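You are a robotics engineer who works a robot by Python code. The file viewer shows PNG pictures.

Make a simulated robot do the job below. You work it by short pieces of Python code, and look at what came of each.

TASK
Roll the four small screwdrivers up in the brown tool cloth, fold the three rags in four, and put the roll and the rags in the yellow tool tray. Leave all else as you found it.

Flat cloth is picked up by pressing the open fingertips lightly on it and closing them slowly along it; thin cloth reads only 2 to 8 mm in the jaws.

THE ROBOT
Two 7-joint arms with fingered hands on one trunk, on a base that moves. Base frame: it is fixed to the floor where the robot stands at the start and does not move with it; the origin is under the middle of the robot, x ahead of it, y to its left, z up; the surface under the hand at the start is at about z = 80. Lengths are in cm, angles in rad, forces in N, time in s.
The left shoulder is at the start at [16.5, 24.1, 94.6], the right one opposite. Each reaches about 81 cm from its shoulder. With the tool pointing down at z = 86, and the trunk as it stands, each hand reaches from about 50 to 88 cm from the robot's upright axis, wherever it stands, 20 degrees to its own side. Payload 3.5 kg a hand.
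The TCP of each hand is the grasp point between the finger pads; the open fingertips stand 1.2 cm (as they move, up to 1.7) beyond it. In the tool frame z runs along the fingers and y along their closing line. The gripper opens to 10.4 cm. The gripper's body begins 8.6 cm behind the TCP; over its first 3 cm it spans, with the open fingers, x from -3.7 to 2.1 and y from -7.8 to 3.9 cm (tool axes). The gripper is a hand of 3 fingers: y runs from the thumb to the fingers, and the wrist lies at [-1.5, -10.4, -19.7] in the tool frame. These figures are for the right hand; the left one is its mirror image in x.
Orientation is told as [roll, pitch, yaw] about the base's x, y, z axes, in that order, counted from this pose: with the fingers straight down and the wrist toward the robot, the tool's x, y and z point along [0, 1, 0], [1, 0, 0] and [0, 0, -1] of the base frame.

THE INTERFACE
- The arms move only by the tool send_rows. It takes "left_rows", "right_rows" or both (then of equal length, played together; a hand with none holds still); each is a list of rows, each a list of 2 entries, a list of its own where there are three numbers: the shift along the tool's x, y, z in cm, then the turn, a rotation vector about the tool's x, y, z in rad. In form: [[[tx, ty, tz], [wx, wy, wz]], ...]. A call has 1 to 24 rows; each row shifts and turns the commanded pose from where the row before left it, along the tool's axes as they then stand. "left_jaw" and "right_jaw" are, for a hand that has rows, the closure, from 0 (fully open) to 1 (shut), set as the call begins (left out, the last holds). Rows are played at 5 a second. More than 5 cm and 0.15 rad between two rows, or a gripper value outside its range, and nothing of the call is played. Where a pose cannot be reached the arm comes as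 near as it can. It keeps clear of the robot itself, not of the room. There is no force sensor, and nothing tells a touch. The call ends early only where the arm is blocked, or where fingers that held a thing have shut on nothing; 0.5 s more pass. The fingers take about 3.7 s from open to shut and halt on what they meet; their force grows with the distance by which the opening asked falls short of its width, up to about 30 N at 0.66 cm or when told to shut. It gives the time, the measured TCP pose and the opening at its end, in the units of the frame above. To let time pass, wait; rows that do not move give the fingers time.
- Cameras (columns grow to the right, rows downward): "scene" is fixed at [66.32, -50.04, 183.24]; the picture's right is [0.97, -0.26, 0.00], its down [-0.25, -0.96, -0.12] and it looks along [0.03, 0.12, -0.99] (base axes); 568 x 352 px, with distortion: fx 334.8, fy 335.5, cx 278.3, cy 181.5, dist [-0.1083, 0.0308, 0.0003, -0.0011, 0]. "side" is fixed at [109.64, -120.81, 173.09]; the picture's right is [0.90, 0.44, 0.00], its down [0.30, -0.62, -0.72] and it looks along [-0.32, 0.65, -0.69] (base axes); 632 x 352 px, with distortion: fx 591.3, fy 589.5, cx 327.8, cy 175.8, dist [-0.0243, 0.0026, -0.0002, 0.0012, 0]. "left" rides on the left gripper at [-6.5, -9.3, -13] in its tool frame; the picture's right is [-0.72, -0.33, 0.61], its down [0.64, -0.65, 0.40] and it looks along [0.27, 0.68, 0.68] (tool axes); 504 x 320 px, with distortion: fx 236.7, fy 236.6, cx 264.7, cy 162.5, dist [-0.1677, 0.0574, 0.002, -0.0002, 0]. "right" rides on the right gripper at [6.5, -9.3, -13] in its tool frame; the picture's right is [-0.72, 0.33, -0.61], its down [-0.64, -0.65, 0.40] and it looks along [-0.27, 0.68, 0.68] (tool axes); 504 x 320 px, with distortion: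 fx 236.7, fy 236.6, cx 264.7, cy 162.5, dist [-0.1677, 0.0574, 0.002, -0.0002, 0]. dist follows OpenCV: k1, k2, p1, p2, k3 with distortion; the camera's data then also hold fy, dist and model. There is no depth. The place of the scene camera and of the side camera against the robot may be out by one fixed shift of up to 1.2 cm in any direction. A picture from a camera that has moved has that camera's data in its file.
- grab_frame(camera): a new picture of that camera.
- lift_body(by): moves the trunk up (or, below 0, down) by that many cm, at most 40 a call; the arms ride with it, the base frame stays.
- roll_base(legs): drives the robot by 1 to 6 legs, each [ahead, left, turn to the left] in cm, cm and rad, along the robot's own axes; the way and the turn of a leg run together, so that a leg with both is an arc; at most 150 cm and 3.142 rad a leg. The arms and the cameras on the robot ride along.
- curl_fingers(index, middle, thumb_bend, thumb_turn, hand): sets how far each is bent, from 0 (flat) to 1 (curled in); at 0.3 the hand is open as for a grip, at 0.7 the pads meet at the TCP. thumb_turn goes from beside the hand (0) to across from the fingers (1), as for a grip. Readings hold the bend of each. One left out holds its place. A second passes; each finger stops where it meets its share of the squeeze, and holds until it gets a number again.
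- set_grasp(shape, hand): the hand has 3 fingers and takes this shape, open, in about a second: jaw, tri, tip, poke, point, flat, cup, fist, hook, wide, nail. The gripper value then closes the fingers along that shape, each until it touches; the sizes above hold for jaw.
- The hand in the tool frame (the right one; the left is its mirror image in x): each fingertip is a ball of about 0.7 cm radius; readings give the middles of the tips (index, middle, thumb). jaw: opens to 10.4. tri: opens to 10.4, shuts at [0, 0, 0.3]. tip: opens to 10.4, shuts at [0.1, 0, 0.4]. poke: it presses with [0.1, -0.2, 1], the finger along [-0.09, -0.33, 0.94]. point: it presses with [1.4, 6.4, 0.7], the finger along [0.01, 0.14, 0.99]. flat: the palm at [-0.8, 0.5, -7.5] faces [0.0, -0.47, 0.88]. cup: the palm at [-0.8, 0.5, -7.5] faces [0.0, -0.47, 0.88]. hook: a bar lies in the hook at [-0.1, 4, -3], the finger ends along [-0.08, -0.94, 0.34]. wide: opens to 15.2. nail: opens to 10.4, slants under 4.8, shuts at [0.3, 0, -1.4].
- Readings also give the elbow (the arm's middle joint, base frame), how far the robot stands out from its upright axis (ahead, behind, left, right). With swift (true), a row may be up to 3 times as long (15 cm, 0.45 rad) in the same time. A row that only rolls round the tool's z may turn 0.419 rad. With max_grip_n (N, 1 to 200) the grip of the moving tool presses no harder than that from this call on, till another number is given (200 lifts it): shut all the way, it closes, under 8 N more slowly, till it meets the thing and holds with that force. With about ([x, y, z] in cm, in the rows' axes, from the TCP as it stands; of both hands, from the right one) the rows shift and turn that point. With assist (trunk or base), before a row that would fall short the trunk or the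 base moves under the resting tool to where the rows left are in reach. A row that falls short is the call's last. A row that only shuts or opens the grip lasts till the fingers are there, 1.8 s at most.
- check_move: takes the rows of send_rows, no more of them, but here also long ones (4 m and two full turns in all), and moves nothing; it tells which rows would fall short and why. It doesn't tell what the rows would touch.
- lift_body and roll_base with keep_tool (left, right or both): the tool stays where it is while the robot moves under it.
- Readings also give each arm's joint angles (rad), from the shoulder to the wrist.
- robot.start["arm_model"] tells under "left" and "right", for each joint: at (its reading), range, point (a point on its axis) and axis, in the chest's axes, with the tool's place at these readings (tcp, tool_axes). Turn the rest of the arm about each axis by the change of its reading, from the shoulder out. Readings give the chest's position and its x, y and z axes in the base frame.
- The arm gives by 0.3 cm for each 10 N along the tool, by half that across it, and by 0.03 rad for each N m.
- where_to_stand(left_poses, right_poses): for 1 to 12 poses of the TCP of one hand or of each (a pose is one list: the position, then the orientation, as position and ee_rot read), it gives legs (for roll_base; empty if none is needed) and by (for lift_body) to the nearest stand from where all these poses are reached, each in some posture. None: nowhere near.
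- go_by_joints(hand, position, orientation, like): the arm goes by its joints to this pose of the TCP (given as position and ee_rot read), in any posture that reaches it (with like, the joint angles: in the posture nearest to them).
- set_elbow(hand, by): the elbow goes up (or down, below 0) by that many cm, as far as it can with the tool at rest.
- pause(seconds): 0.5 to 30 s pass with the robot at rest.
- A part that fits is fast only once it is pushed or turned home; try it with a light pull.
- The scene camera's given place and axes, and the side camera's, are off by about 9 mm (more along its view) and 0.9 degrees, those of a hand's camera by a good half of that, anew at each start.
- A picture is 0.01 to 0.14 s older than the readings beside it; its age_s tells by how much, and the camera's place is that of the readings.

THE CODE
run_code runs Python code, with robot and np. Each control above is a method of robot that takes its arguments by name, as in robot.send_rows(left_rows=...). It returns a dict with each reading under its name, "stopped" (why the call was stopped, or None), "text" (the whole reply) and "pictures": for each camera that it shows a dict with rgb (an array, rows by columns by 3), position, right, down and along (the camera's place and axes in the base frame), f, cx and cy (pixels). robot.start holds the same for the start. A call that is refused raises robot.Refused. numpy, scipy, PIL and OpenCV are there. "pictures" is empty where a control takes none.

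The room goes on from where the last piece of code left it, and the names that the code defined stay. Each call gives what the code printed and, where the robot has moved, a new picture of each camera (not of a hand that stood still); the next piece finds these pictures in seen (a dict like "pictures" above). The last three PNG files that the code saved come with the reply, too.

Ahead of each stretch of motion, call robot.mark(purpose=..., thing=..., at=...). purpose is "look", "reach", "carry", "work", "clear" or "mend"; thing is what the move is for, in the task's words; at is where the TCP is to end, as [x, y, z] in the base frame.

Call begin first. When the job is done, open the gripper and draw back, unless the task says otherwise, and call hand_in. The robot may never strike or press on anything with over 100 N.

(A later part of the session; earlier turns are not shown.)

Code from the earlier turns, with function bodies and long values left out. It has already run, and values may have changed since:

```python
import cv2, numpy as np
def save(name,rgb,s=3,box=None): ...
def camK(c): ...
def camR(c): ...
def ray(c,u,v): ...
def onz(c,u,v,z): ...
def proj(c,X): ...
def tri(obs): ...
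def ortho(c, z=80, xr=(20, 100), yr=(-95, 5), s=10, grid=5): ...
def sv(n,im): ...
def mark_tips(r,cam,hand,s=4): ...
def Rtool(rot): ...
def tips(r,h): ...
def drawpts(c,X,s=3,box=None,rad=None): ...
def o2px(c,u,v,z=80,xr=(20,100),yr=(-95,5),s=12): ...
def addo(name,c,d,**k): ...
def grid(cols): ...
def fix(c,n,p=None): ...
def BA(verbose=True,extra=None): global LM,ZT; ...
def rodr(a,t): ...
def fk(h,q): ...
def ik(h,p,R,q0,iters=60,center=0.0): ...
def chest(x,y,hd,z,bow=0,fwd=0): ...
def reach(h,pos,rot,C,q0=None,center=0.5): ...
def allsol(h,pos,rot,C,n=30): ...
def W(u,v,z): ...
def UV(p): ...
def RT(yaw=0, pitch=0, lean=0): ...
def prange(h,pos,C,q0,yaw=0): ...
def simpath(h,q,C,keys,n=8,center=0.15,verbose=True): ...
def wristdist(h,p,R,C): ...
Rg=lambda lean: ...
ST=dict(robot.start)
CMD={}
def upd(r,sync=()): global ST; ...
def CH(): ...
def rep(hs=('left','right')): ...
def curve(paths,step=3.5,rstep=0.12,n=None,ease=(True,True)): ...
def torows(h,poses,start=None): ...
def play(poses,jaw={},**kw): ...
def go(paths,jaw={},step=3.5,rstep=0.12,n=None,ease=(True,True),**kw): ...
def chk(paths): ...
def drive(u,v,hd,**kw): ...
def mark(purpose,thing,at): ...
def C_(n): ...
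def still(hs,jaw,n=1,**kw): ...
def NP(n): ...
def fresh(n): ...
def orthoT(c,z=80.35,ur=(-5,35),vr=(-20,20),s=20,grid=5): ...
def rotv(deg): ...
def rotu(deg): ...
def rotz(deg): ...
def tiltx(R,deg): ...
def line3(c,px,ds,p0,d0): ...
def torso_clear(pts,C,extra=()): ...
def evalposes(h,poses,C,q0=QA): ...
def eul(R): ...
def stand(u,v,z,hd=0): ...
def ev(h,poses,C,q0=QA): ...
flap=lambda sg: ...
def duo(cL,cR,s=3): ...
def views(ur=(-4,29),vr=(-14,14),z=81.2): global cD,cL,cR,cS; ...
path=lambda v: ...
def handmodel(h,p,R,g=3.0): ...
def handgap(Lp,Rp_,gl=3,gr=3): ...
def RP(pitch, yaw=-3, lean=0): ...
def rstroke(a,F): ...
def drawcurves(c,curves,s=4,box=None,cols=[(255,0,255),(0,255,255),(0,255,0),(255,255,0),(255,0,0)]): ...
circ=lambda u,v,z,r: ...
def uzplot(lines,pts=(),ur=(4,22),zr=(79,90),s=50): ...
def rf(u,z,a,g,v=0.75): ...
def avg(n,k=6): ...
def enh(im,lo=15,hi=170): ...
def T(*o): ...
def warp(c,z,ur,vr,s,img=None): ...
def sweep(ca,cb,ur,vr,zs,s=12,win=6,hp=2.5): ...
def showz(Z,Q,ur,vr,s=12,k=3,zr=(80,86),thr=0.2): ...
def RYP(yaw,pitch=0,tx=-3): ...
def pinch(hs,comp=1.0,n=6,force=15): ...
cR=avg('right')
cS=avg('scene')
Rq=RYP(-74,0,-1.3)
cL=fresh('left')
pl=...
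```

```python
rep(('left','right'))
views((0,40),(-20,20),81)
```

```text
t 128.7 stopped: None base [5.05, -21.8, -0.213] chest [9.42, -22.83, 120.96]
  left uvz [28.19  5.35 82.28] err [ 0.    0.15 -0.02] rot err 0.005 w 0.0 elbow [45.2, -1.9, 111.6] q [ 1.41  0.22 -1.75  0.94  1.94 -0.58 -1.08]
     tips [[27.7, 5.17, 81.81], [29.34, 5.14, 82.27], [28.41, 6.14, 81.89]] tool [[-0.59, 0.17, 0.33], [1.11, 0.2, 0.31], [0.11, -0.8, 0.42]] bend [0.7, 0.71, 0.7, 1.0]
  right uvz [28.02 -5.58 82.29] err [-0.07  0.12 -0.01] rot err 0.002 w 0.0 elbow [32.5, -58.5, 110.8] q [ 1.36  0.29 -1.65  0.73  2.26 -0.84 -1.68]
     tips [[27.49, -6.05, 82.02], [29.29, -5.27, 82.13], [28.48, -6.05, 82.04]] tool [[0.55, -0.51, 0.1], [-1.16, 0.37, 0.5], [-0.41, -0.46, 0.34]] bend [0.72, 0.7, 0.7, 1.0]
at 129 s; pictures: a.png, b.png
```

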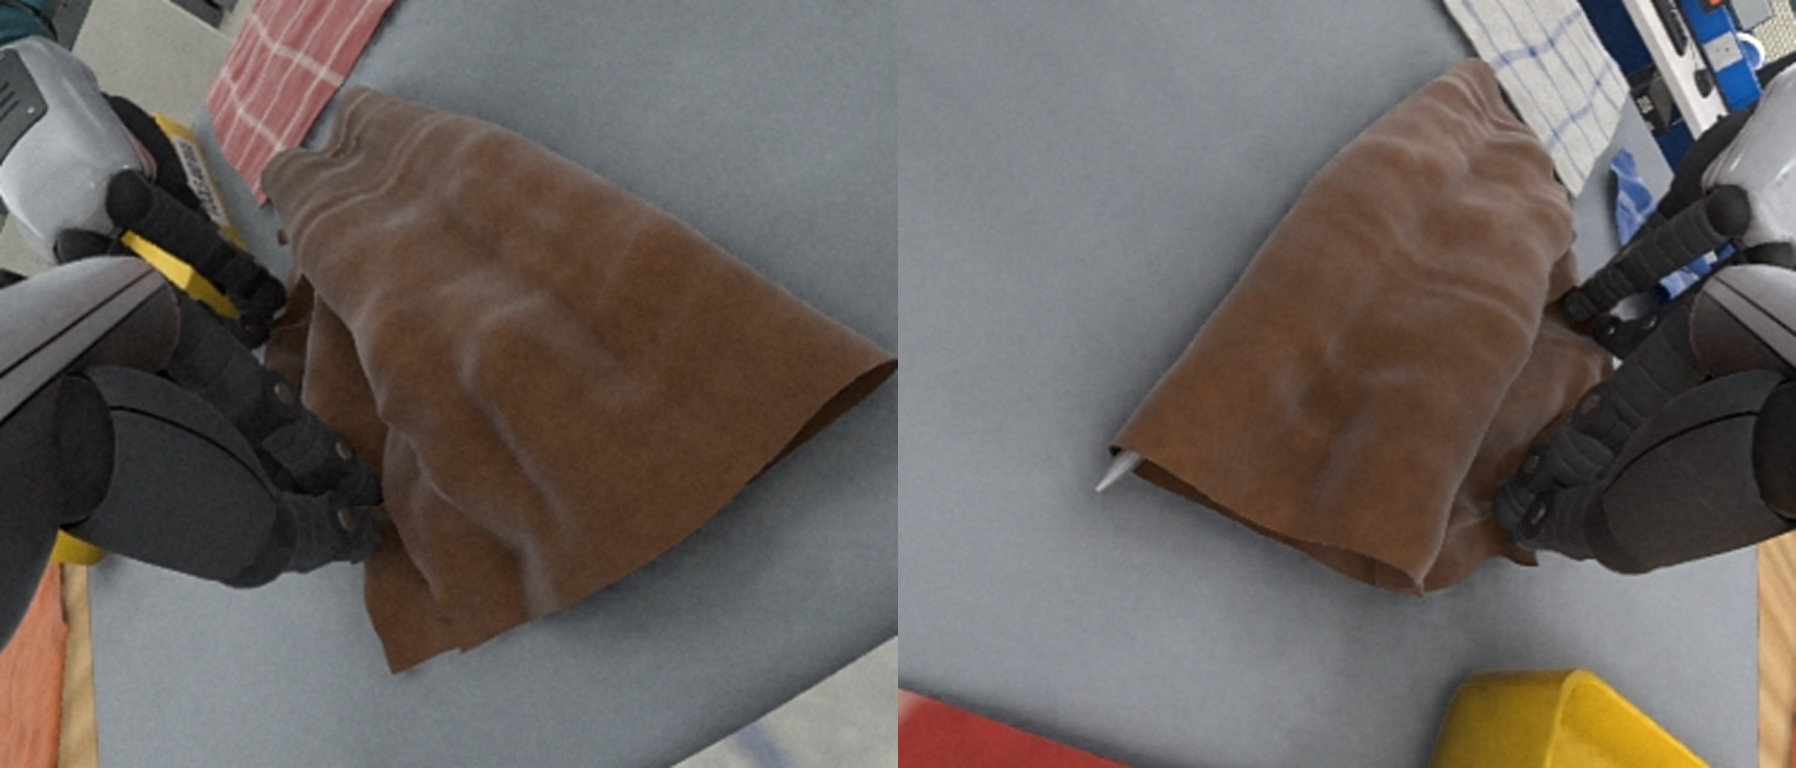

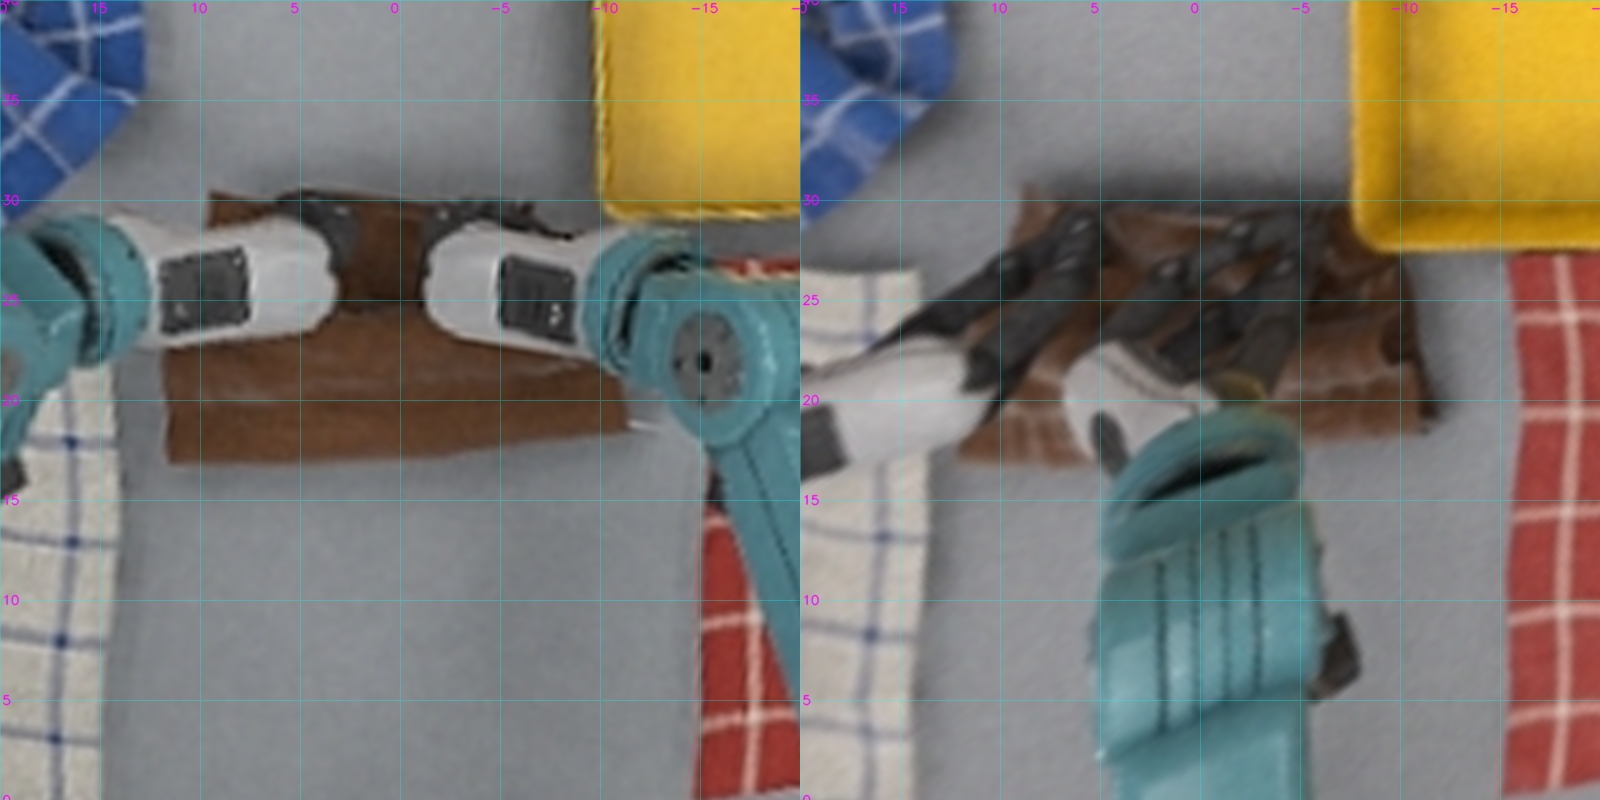

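```python
def LR(u,z,pitch,vl=5.3,vr=-5.7):
    return {'left':(W(u,vl,z),RYP(-90,pitch,-1.3)),'right':(W(u,vr,z),RYP(86,pitch))}
def path2(keys):
    ks=[LR(*k) for k in keys]
    return {h:[k[h] for k in ks] for h in ('left','right')}
P=curve(path2([(27,84.5,-15),(25,86.2,-15),(22.5,88.5,-15),(20,91,-17)]),step=1.6)
print(len(P['left']))
r=chk(P)
if 'every row' in r['text']:
    mark('work','brown tool cloth',W(20,0,91))
    play(P)
    rep()
    views((0,40),(-20,20),81)
```

```text
10
every row is in reach
left fingertips at the last pose, as now bent (base frame): [[56.2, -32.1, 90.4], [57.8, -32.3, 91.0], [57.0, -31.2, 90.6]]
right fingertips at the last pose, as now bent (base frame): [[55.2, -43.3, 90.7], [56.9, -42.7, 90.9], [56.1, -43.4, 90.8]]
t 131.2 stopped: None base [5.05, -21.8, -0.213] chest [9.45, -22.84, 120.88]
  left uvz [19.98  5.39 90.96] err [-0.01  0.09 -0.04] rot err 0.004 w 0.0 elbow [46.5, 2.9, 123.3] q [ 1.84  0.38 -2.13  1.64  1.52 -0.35 -0.23]
     tips [[19.51, 5.22, 90.48], [21.13, 5.19, 90.99], [20.22, 6.18, 90.57]] tool [[-0.59, 0.17, 0.33], [1.11, 0.2, 0.31], [0.11, -0.8, 0.42]] bend [0.7, 0.71, 0.7, 1.0]
  right uvz [19.99 -5.62 90.98] err [-0.    0.08 -0.02] rot err 0.005 w 0.0 elbow [27.7, -68.2, 118.8] q [ 1.66  0.67 -1.89  1.55  2.08 -0.58 -1.19]
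     tips [[19.47, -6.09, 90.69], [21.26, -5.3, 90.86], [20.46, -6.09, 90.74]] tool [[0.55, -0.51, 0.1], [-1.16, 0.37, 0.5], [-0.41, -0.46, 0.34]] bend [0.72, 0.7, 0.7, 1.0]
at 131 s; pictures: scene, right, left, side, a.png, b.png
```

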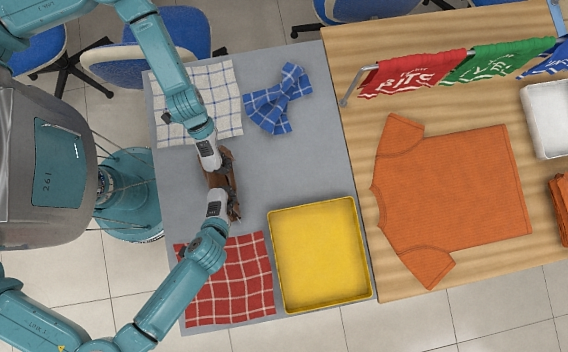

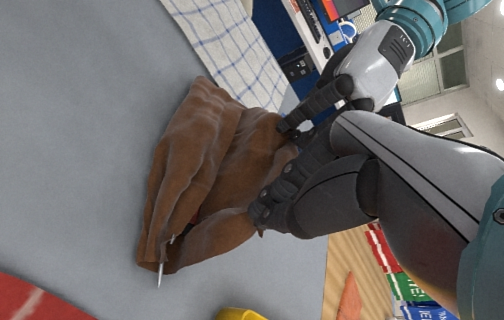

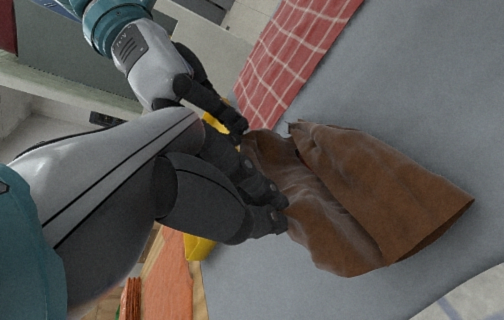

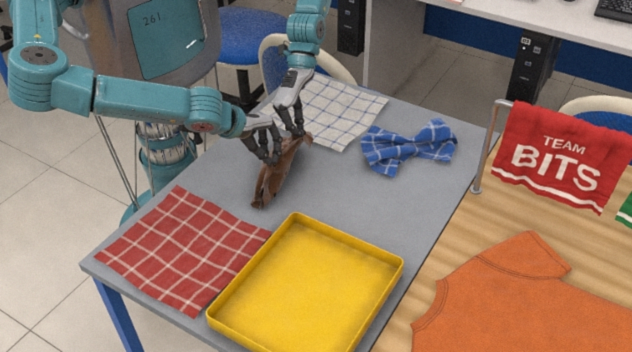

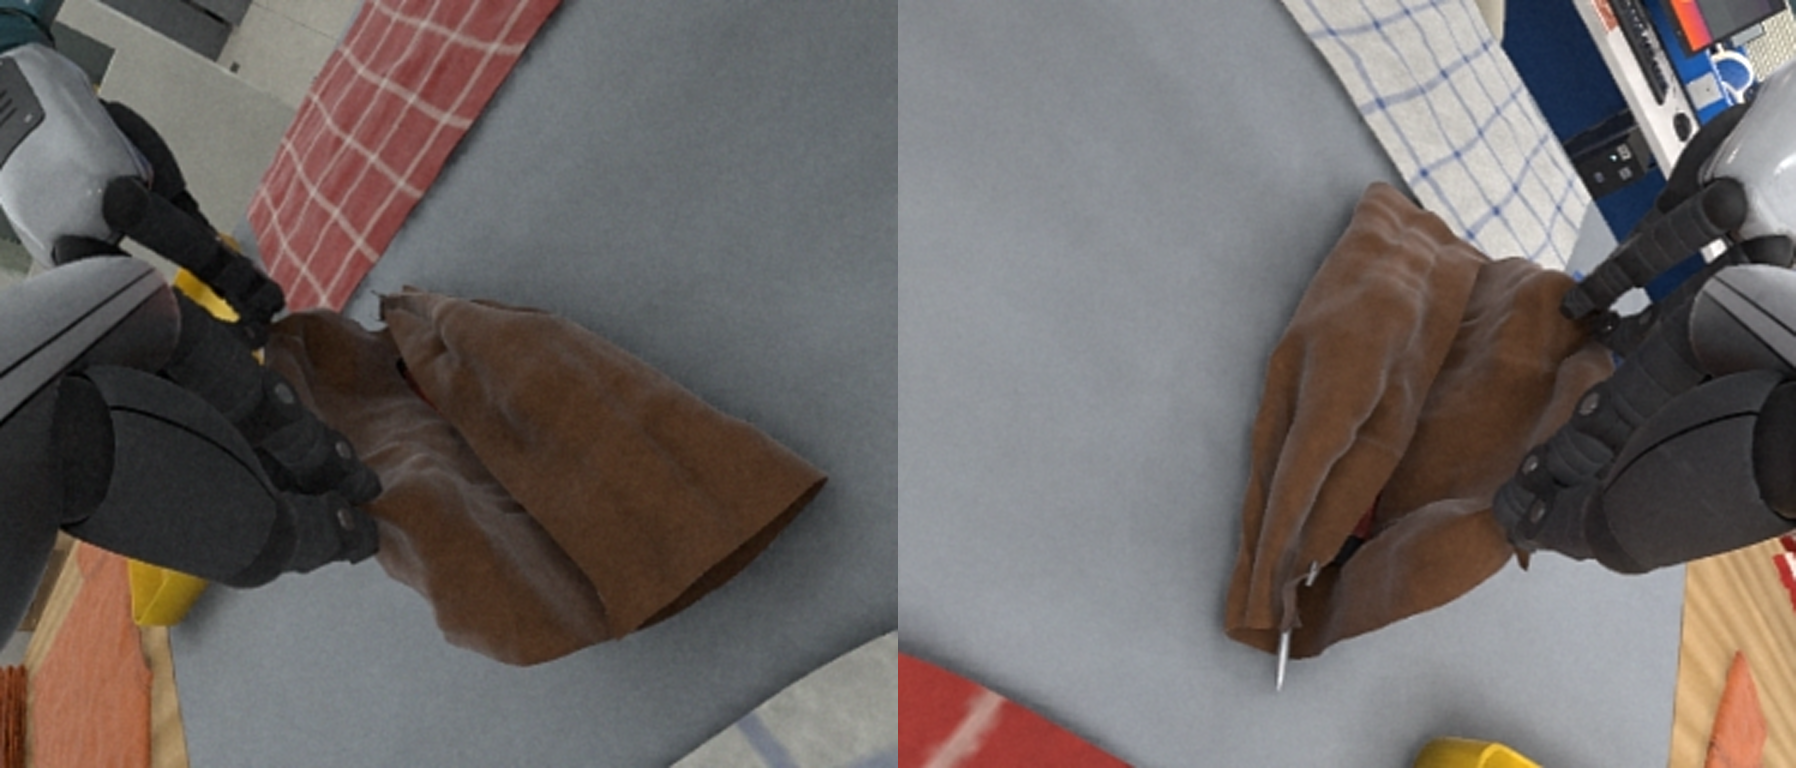

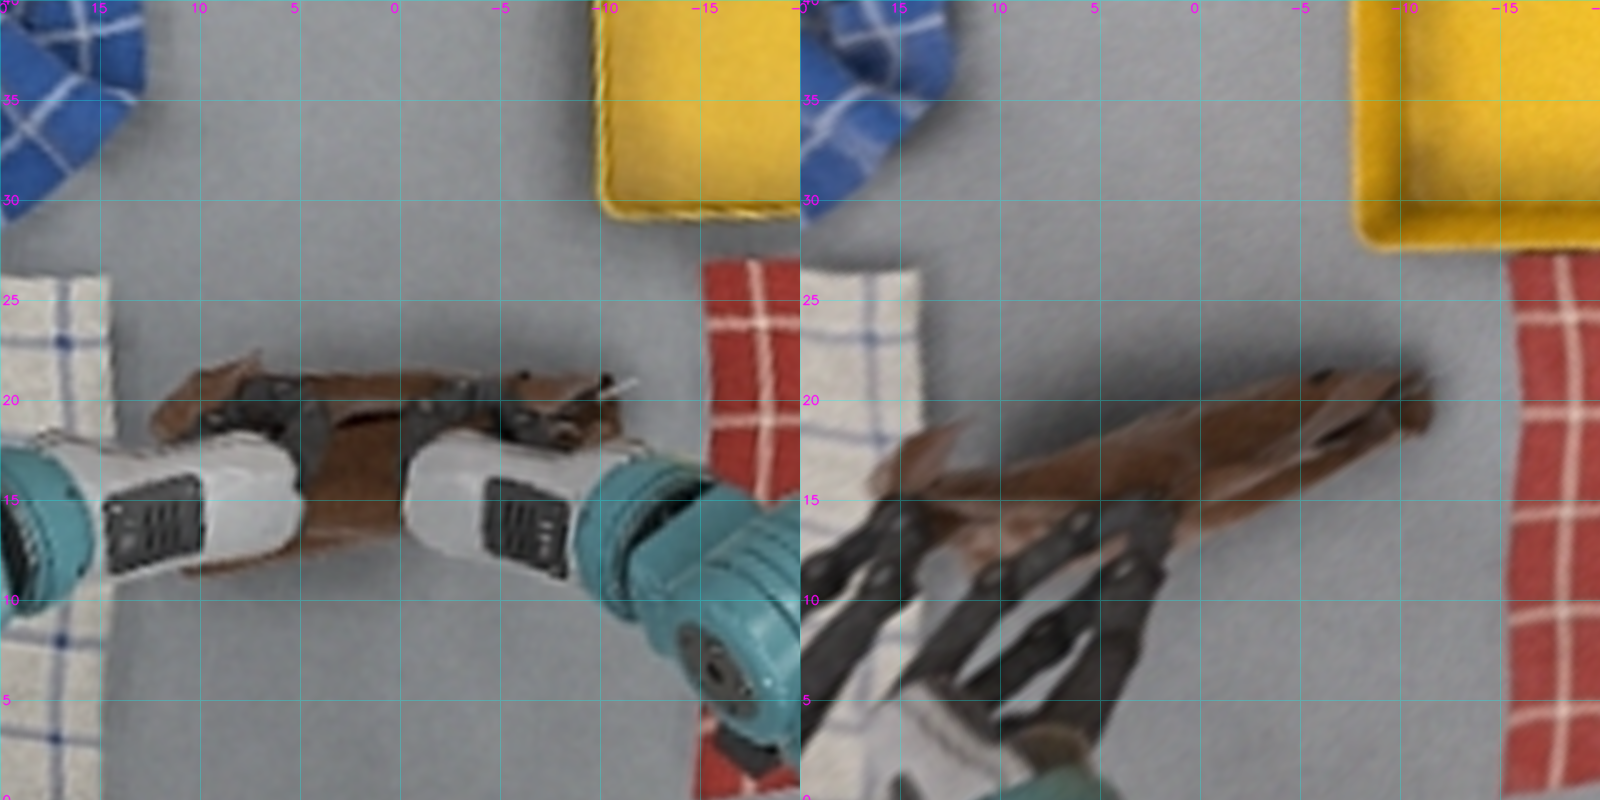

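```python
cR=avg('right');cL=avg('left');cS=avg('scene');cD=avg('side')
save('a.png',enh(cR['rgb']),5,(110,60,330,300))
save('b.png',enh(cL['rgb']),5,(220,100,490,290))
im1=cv2.resize(enh(cD['rgb'])[100:220,230:330],None,fx=8,fy=8,interpolation=cv2.INTER_CUBIC)
im2=cv2.resize(enh(cS['rgb'])[135:231,185:265],None,fx=10,fy=10,interpolation=cv2.INTER_CUBIC)
sv('c.png',np.hstack([im1,im2]))
```

```text
at 131 s; pictures: a.png, b.png, c.png
```

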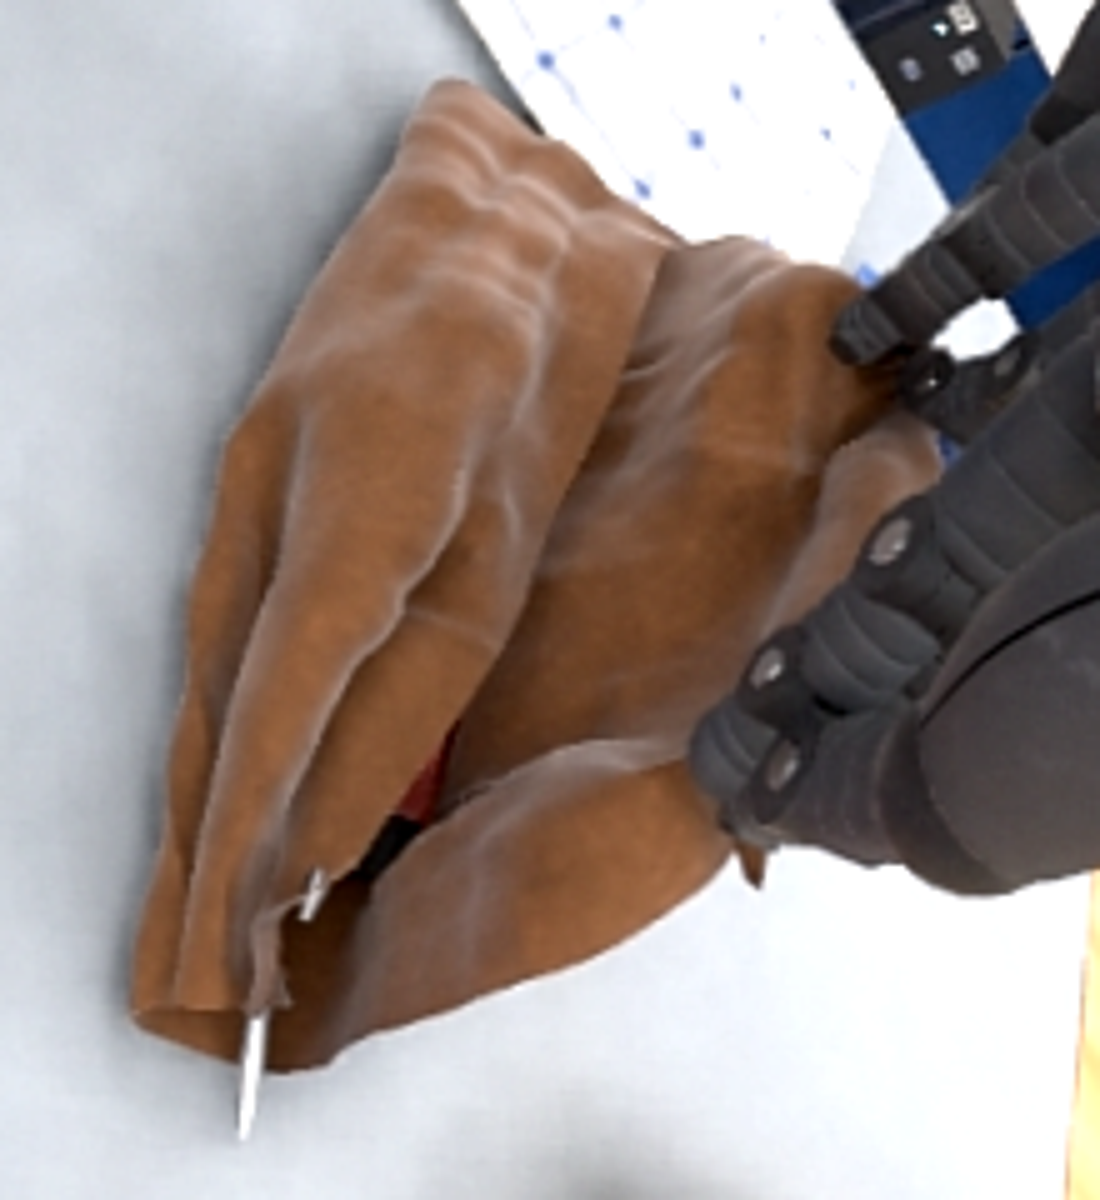

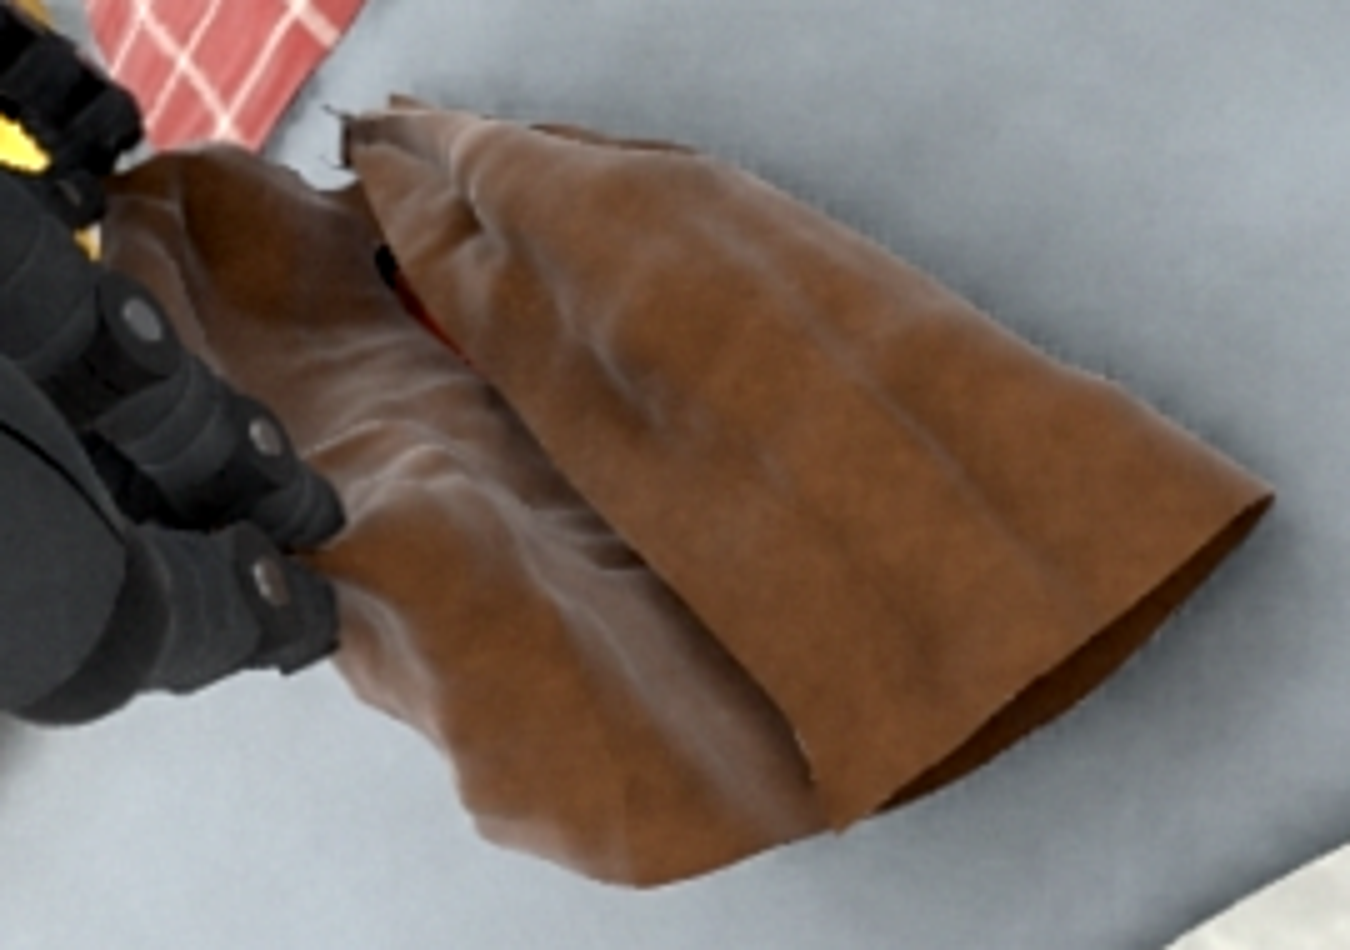

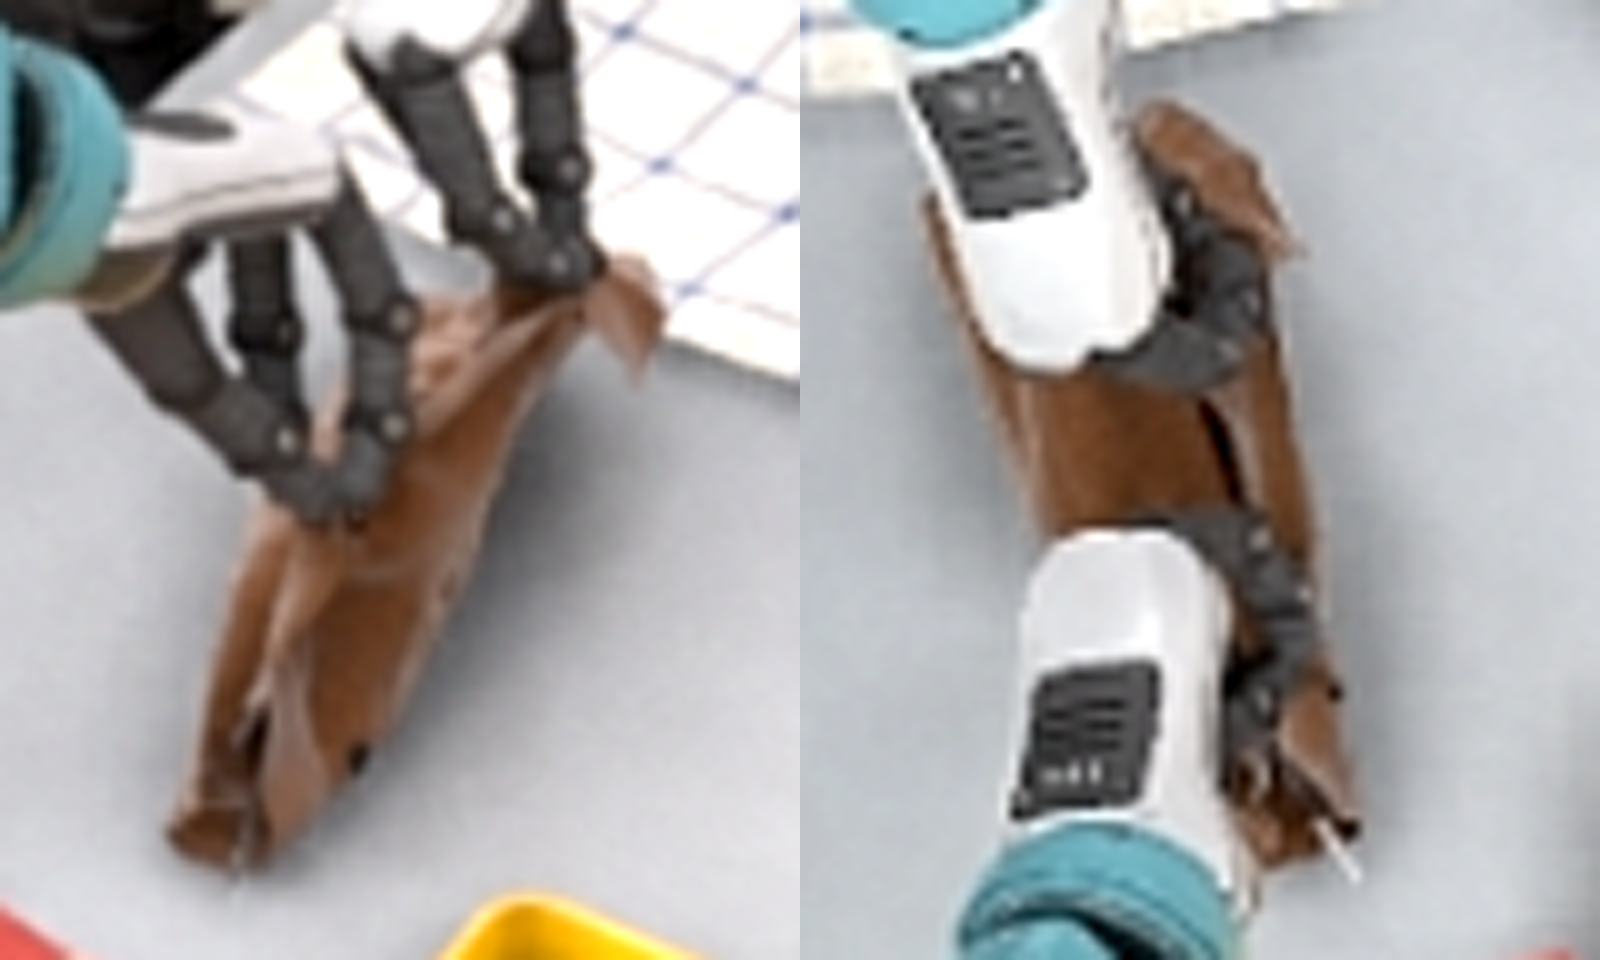

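```python
def pR(x,y): return (cR,110+x/5-.5,60+y/5-.5)
def pL(x,y): return (cL,220+x/5-.5,100+y/5-.5)
def pD(x,y): return (cD,230+x/8-.5,100+y/8-.5)
def pS(x,y): return (cS,185+(x-800)/10-.5,135+y/10-.5)
print('tip1');T(pR(243,1138),pS(1358,882),pL(325,105))
print('tip1 exit');T(pR(256,1012),pL(350,120))
print('tip2');T(pR(308,918),pL(320,155))
print('red butt');T(pR(365,868),pL(385,262));T(pD(360,757),pS(1335,690))
print('rear right');T(pR(133,1018),pL(392,97),pD(170,835))
print('rear left');T(pL(1273,495),pR(450,78),pS(925,195))
print('flap left corner');T(pL(838,832),pR(685,245))
print('flap right corner');T(pR(290,1003),pL(345,165))
print('far-left corner');T(pD(640,382),pS(1303,255))
for h in ('left','right'):
    c={'left':cL,'right':cR}[h];print(h,UV(c['position']))
sv('a.png',np.hstack([orthoT(cR,80.6,(5,28),(-15,15),28),orthoT(cL,80.6,(5,28),(-15,15),28)]))
sv('b.png',np.hstack([orthoT(cR,83,(5,28),(-15,15),28),orthoT(cL,83,(5,28),(-15,15),28)]))
```

```text
tip1
[ 20.35 -12.03  81.63] [0.26, 0.7, 0.9]
tip1 exit
[ 19.08 -10.23  82.22] [0.24, 0.24]
tip2
[19.22 -8.71 83.24] [0.36, 0.36]
red butt
[20.64 -6.53 81.25] [0.15, 0.15]
[21.26 -6.14 81.17] [0.03, 0.03]
rear right
[ 18.16 -11.    80.7 ] [0.03, 0.13, 0.11]
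rear left
[11.12 10.65 81.45] [0.25, 0.02, 0.27]
flap left corner
[18.06 11.08 84.08] [0.09, 0.09]
flap right corner
[19.99 -9.66 81.82] [0.08, 0.08]
far-left corner
[22.93  5.92 86.86] [0.02, 0.02]
left [ 10.03  14.65 101.41]
right [  9.05 -15.47 101.06]
at 131 s; pictures: a.png, b.png
```

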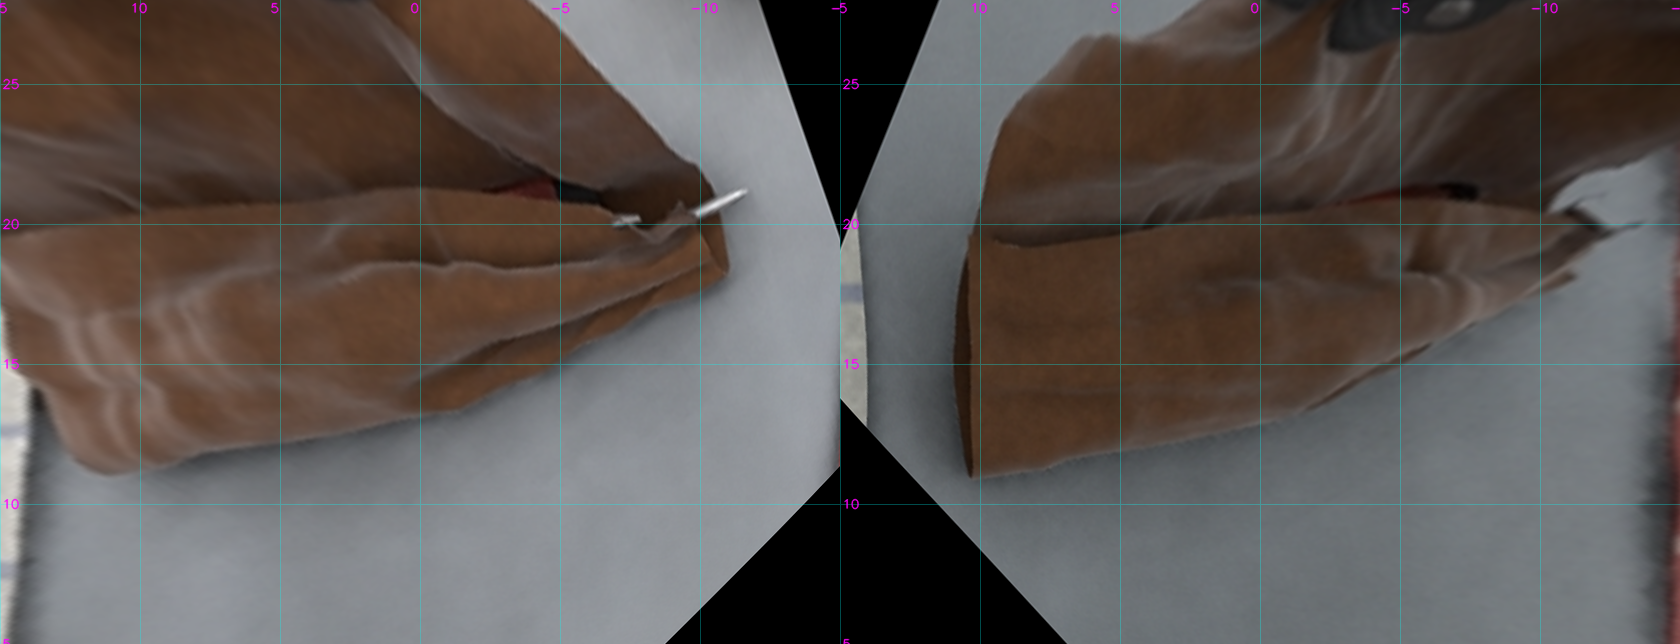

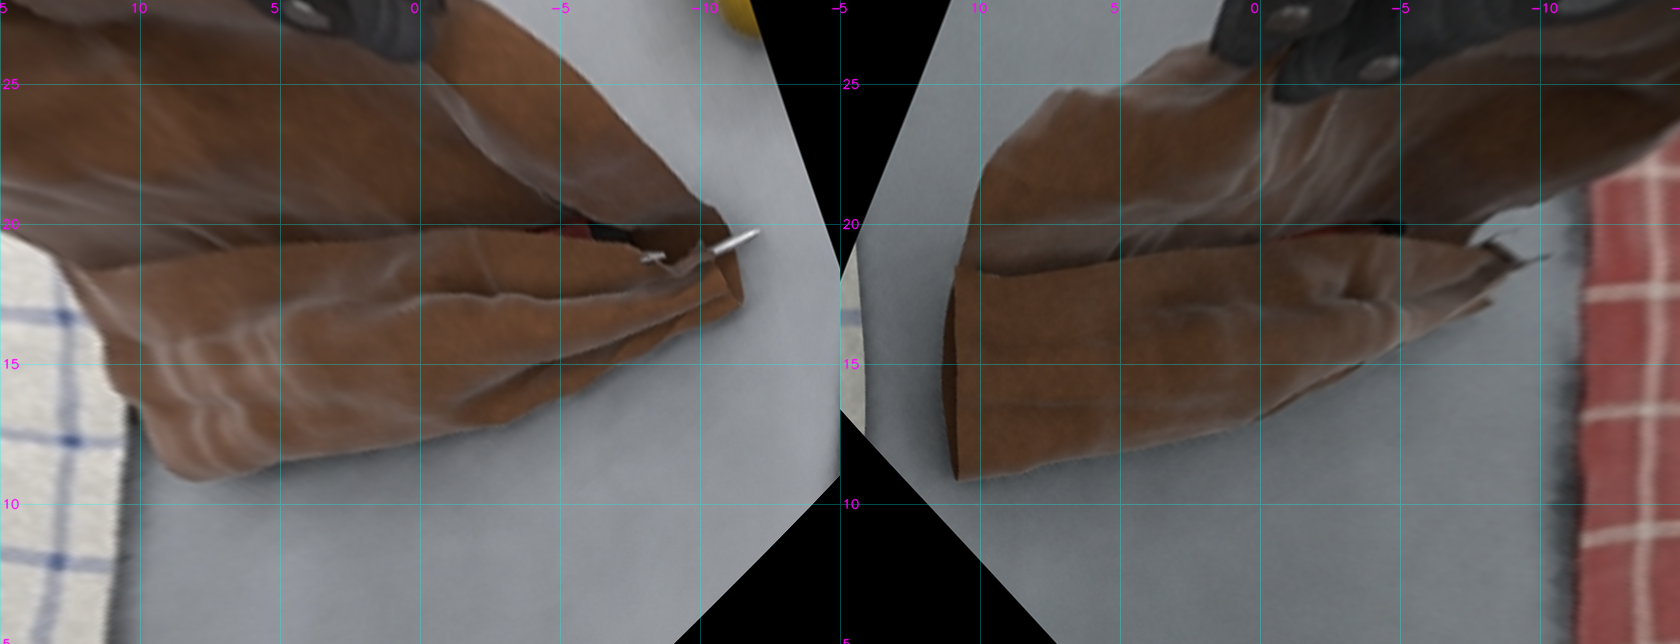

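```python
for pe in (-30,-38,-45):
    P=curve(path2([(16.5,91.2,-17+(pe+17)*.3,4.9,-6.1),(13,90,-17+(pe+17)*.6,4.3,-6.7),(9.8,87.2,-17+(pe+17)*.85,3.8,-7.2),(7,83.5,pe,3.5,-7.5)]),step=1.6)
    print(pe,len(P['left']));r=chk(P)
    for h in ('left','right'):
        print(simpath(h,np.array(ST[h+'_joint angles']),CH(),[(str(i),)+P[h][i] for i in (3,7,len(P[h])-1)],n=3)[1])
        p,R=P[h][-1];print('cam',UV(p+R@np.array([6.5*(1 if h=='right' else -1),-9.3,-13])))
```

```text
-30 13
every row is in reach
left fingertips at the last pose, as now bent (base frame): [[43.2, -32.8, 82.8], [44.7, -32.9, 83.8], [44.0, -31.8, 83.2]]
right fingertips at the last pose, as now bent (base frame): [[42.1, -44.0, 83.1], [43.8, -43.3, 83.6], [43.0, -44.0, 83.4]]
   left 3 err 0.00 mg 0.60 [ 1.51  0.51 -1.72  1.89  0.91 -0.73  0.05] elbow [  5.37  42.77 115.08]
   left 7 err 0.00 mg 0.47 [ 1.21  0.5  -1.58  2.04  0.53 -0.93  0.12] elbow [  2.83  42.69 107.59]
   left 12 err 0.00 mg 0.46 [ 0.96  0.47 -1.52  2.05  0.29 -0.99  0.08] elbow [ -0.82  42.37 101.89]
[(np.float64(0.0009759258009086877), np.float64(0.6010385535281009)), (np.float64(0.00010594662787892927), np.float64(0.4722636671138418)), (np.float64(4.32310545849521e-05), np.float64(0.4586449367407801))]
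cam [-5.02 13.09 91.32]
   right 3 err 0.00 mg 0.66 [ 1.42  0.87 -1.61  1.86  1.58 -0.61 -0.89] elbow [-10.58 -37.4  114.66]
   right 7 err 0.00 mg 0.46 [ 1.16  1.   -1.48  2.06  1.22 -0.54 -0.77] elbow [-15.56 -39.51 111.21]
   right 12 err 0.00 mg 0.42 [ 0.9   1.04 -1.38  2.1   0.99 -0.47 -0.74] elbow [-18.97 -39.82 108.32]
[(np.float64(0.0007267654941014944), np.float64(0.6557771759222792)), (np.float64(9.691590075892463e-05), np.float64(0.45617665241118344)), (np.float64(2.424281754856634e-05), np.float64(0.4162207826740034))]
cam [ -5.47 -16.99  90.73]
-38 13
every row is in reach
left fingertips at the last pose, as now bent (base frame): [[43.3, -32.8, 82.8], [44.6, -32.9, 83.9], [44.0, -31.8, 83.2]]
right fingertips at the last pose, as now bent (base frame): [[42.2, -44.0, 83.1], [43.8, -43.3, 83.8], [43.0, -44.0, 83.5]]
   left 3 err 0.00 mg 0.59 [ 1.5   0.52 -1.73  1.92  0.8  -0.75  0.1 ] elbow [  5.26  42.88 114.74]
   left 7 err 0.00 mg 0.43 [ 1.16  0.49 -1.59  2.08  0.35 -0.98  0.15] elbow [  2.21  42.66 106.41]
   left 12 err 0.00 mg 0.43 [ 0.89  0.46 -1.54  2.08  0.07 -1.03  0.08] elbow [ -2.21  42.33 100.34]
[(np.float64(0.000937726564684036), np.float64(0.5853155222987874)), (np.float64(0.00010312020377990002), np.float64(0.4304798251007975)), (np.float64(5.232643257381182e-05), np.float64(0.42500264287447775))]
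cam [-5.99 13.09 89.57]
   right 3 err 0.00 mg 0.62 [ 1.42  0.89 -1.63  1.9   1.49 -0.55 -0.86] elbow [-11.05 -37.78 114.72]
   right 7 err 0.00 mg 0.41 [ 1.1   1.03 -1.47  2.11  1.   -0.46 -0.67] elbow [-16.76 -39.92 110.72]
   right 12 err 0.00 mg 0.38 [ 0.79  1.06 -1.34  2.13  0.7  -0.38 -0.62] elbow [-20.73 -40.01 107.47]
[(np.float64(0.0007336115406222639), np.float64(0.6170574207219814)), (np.float64(8.815056399929532e-05), np.float64(0.4062739492483063)), (np.float64(1.308641973967117e-05), np.float64(0.3801557966584692))]
cam [ -6.35 -16.99  88.93]
-45 13
every row is in reach
left fingertips at the last pose, as now bent (base frame): [[43.4, -32.8, 82.7], [44.6, -32.9, 84.1], [44.0, -31.8, 83.3]]
right fingertips at the last pose, as now bent (base frame): [[42.2, -44.0, 83.1], [43.7, -43.3, 84.0], [43.0, -44.0, 83.6]]
   left 3 err 0.00 mg 0.56 [ 1.48  0.52 -1.72  1.95  0.7  -0.77  0.14] elbow [  5.13  42.98 114.25]
   left 7 err 0.00 mg 0.41 [ 1.12  0.49 -1.6   2.11  0.19 -1.02  0.15] elbow [  1.52  42.6  105.21]
   left 12 err 0.00 mg 0.41 [ 0.82  0.46 -1.54  2.08 -0.12 -1.04  0.07] elbow [-3.7  42.31 98.91]
[(np.float64(0.0008560459706156029), np.float64(0.5603011179093647)), (np.float64(0.00010079016830387157), np.float64(0.40513049410572766)), (np.float64(6.553616850993663e-05), np.float64(0.4053347249318686))]
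cam [-6.64 13.09 87.94]
   right 3 err 0.00 mg 0.59 [ 1.42  0.9  -1.65  1.93  1.41 -0.5  -0.81] elbow [-11.46 -38.07 114.72]
   right 7 err 0.00 mg 0.37 [ 1.02  1.05 -1.44  2.14  0.78 -0.41 -0.58] elbow [-17.94 -40.13 109.93]
   right 12 err 0.00 mg 0.36 [ 0.65  1.06 -1.26  2.15  0.42 -0.31 -0.51] elbow [-22.56 -39.88 106.27]
[(np.float64(0.0007417185312038847), np.float64(0.5857626932569941)), (np.float64(7.248599386545049e-05), np.float64(0.3743623266186016)), (np.float64(5.238320636924355e-06), np.float64(0.3622661553751909))]
cam [ -6.91 -16.99  87.26]
at 131 s; pictures: scene, side
```

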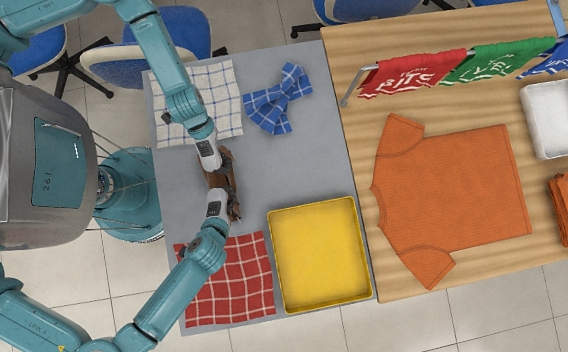

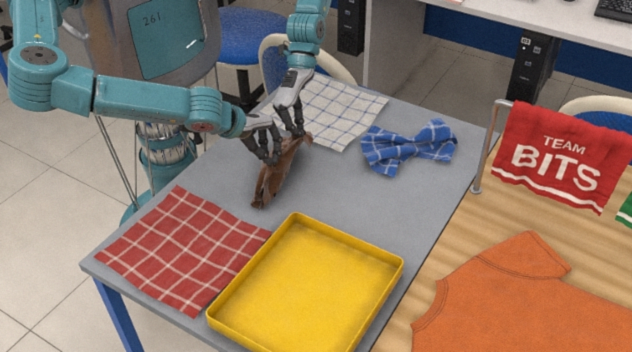

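```python
pe=-38
P=curve(path2([(16.5,91.2,-17+(pe+17)*.3,4.9,-6.1),(13,90,-17+(pe+17)*.6,4.3,-6.7),(10.3,87.6,-17+(pe+17)*.85,3.8,-7.2)]),step=1.6)
mark('work','brown tool cloth',W(10.3,-1.7,87.6))
play(P);rep()
views((0,30),(-20,20),81.5)
```

```text
t 133.5 stopped: None base [5.05, -21.8, -0.213] chest [9.43, -22.82, 121.02]
  left uvz [10.35  3.86 87.61] err [0.06 0.06 0.01] rot err 0.009 w 0.0 elbow [45.3, 4.8, 113.0] q [ 1.45  0.44 -1.91  2.08  0.27 -0.9   0.5 ]
     tips [[10.05, 3.68, 87.01], [11.44, 3.66, 87.99], [10.69, 4.66, 87.31]] tool [[-0.59, 0.17, 0.33], [1.11, 0.2, 0.31], [0.11, -0.8, 0.42]] bend [0.7, 0.71, 0.7, 1.0]
  right uvz [10.25 -7.15 87.6 ] err [-0.05  0.05 -0.  ] rot err 0.006 w 0.0 elbow [18.4, -74.0, 115.0] q [ 1.42  1.01 -1.88  2.1   0.77 -0.3  -0.35]
     tips [[9.84, -7.62, 87.17], [11.5, -6.83, 87.88], [10.77, -7.62, 87.52]] tool [[0.55, -0.51, 0.1], [-1.16, 0.37, 0.5], [-0.41, -0.46, 0.34]] bend [0.72, 0.7, 0.7, 1.0]
at 133 s; pictures: scene, right, left, side, a.png, b.png
```

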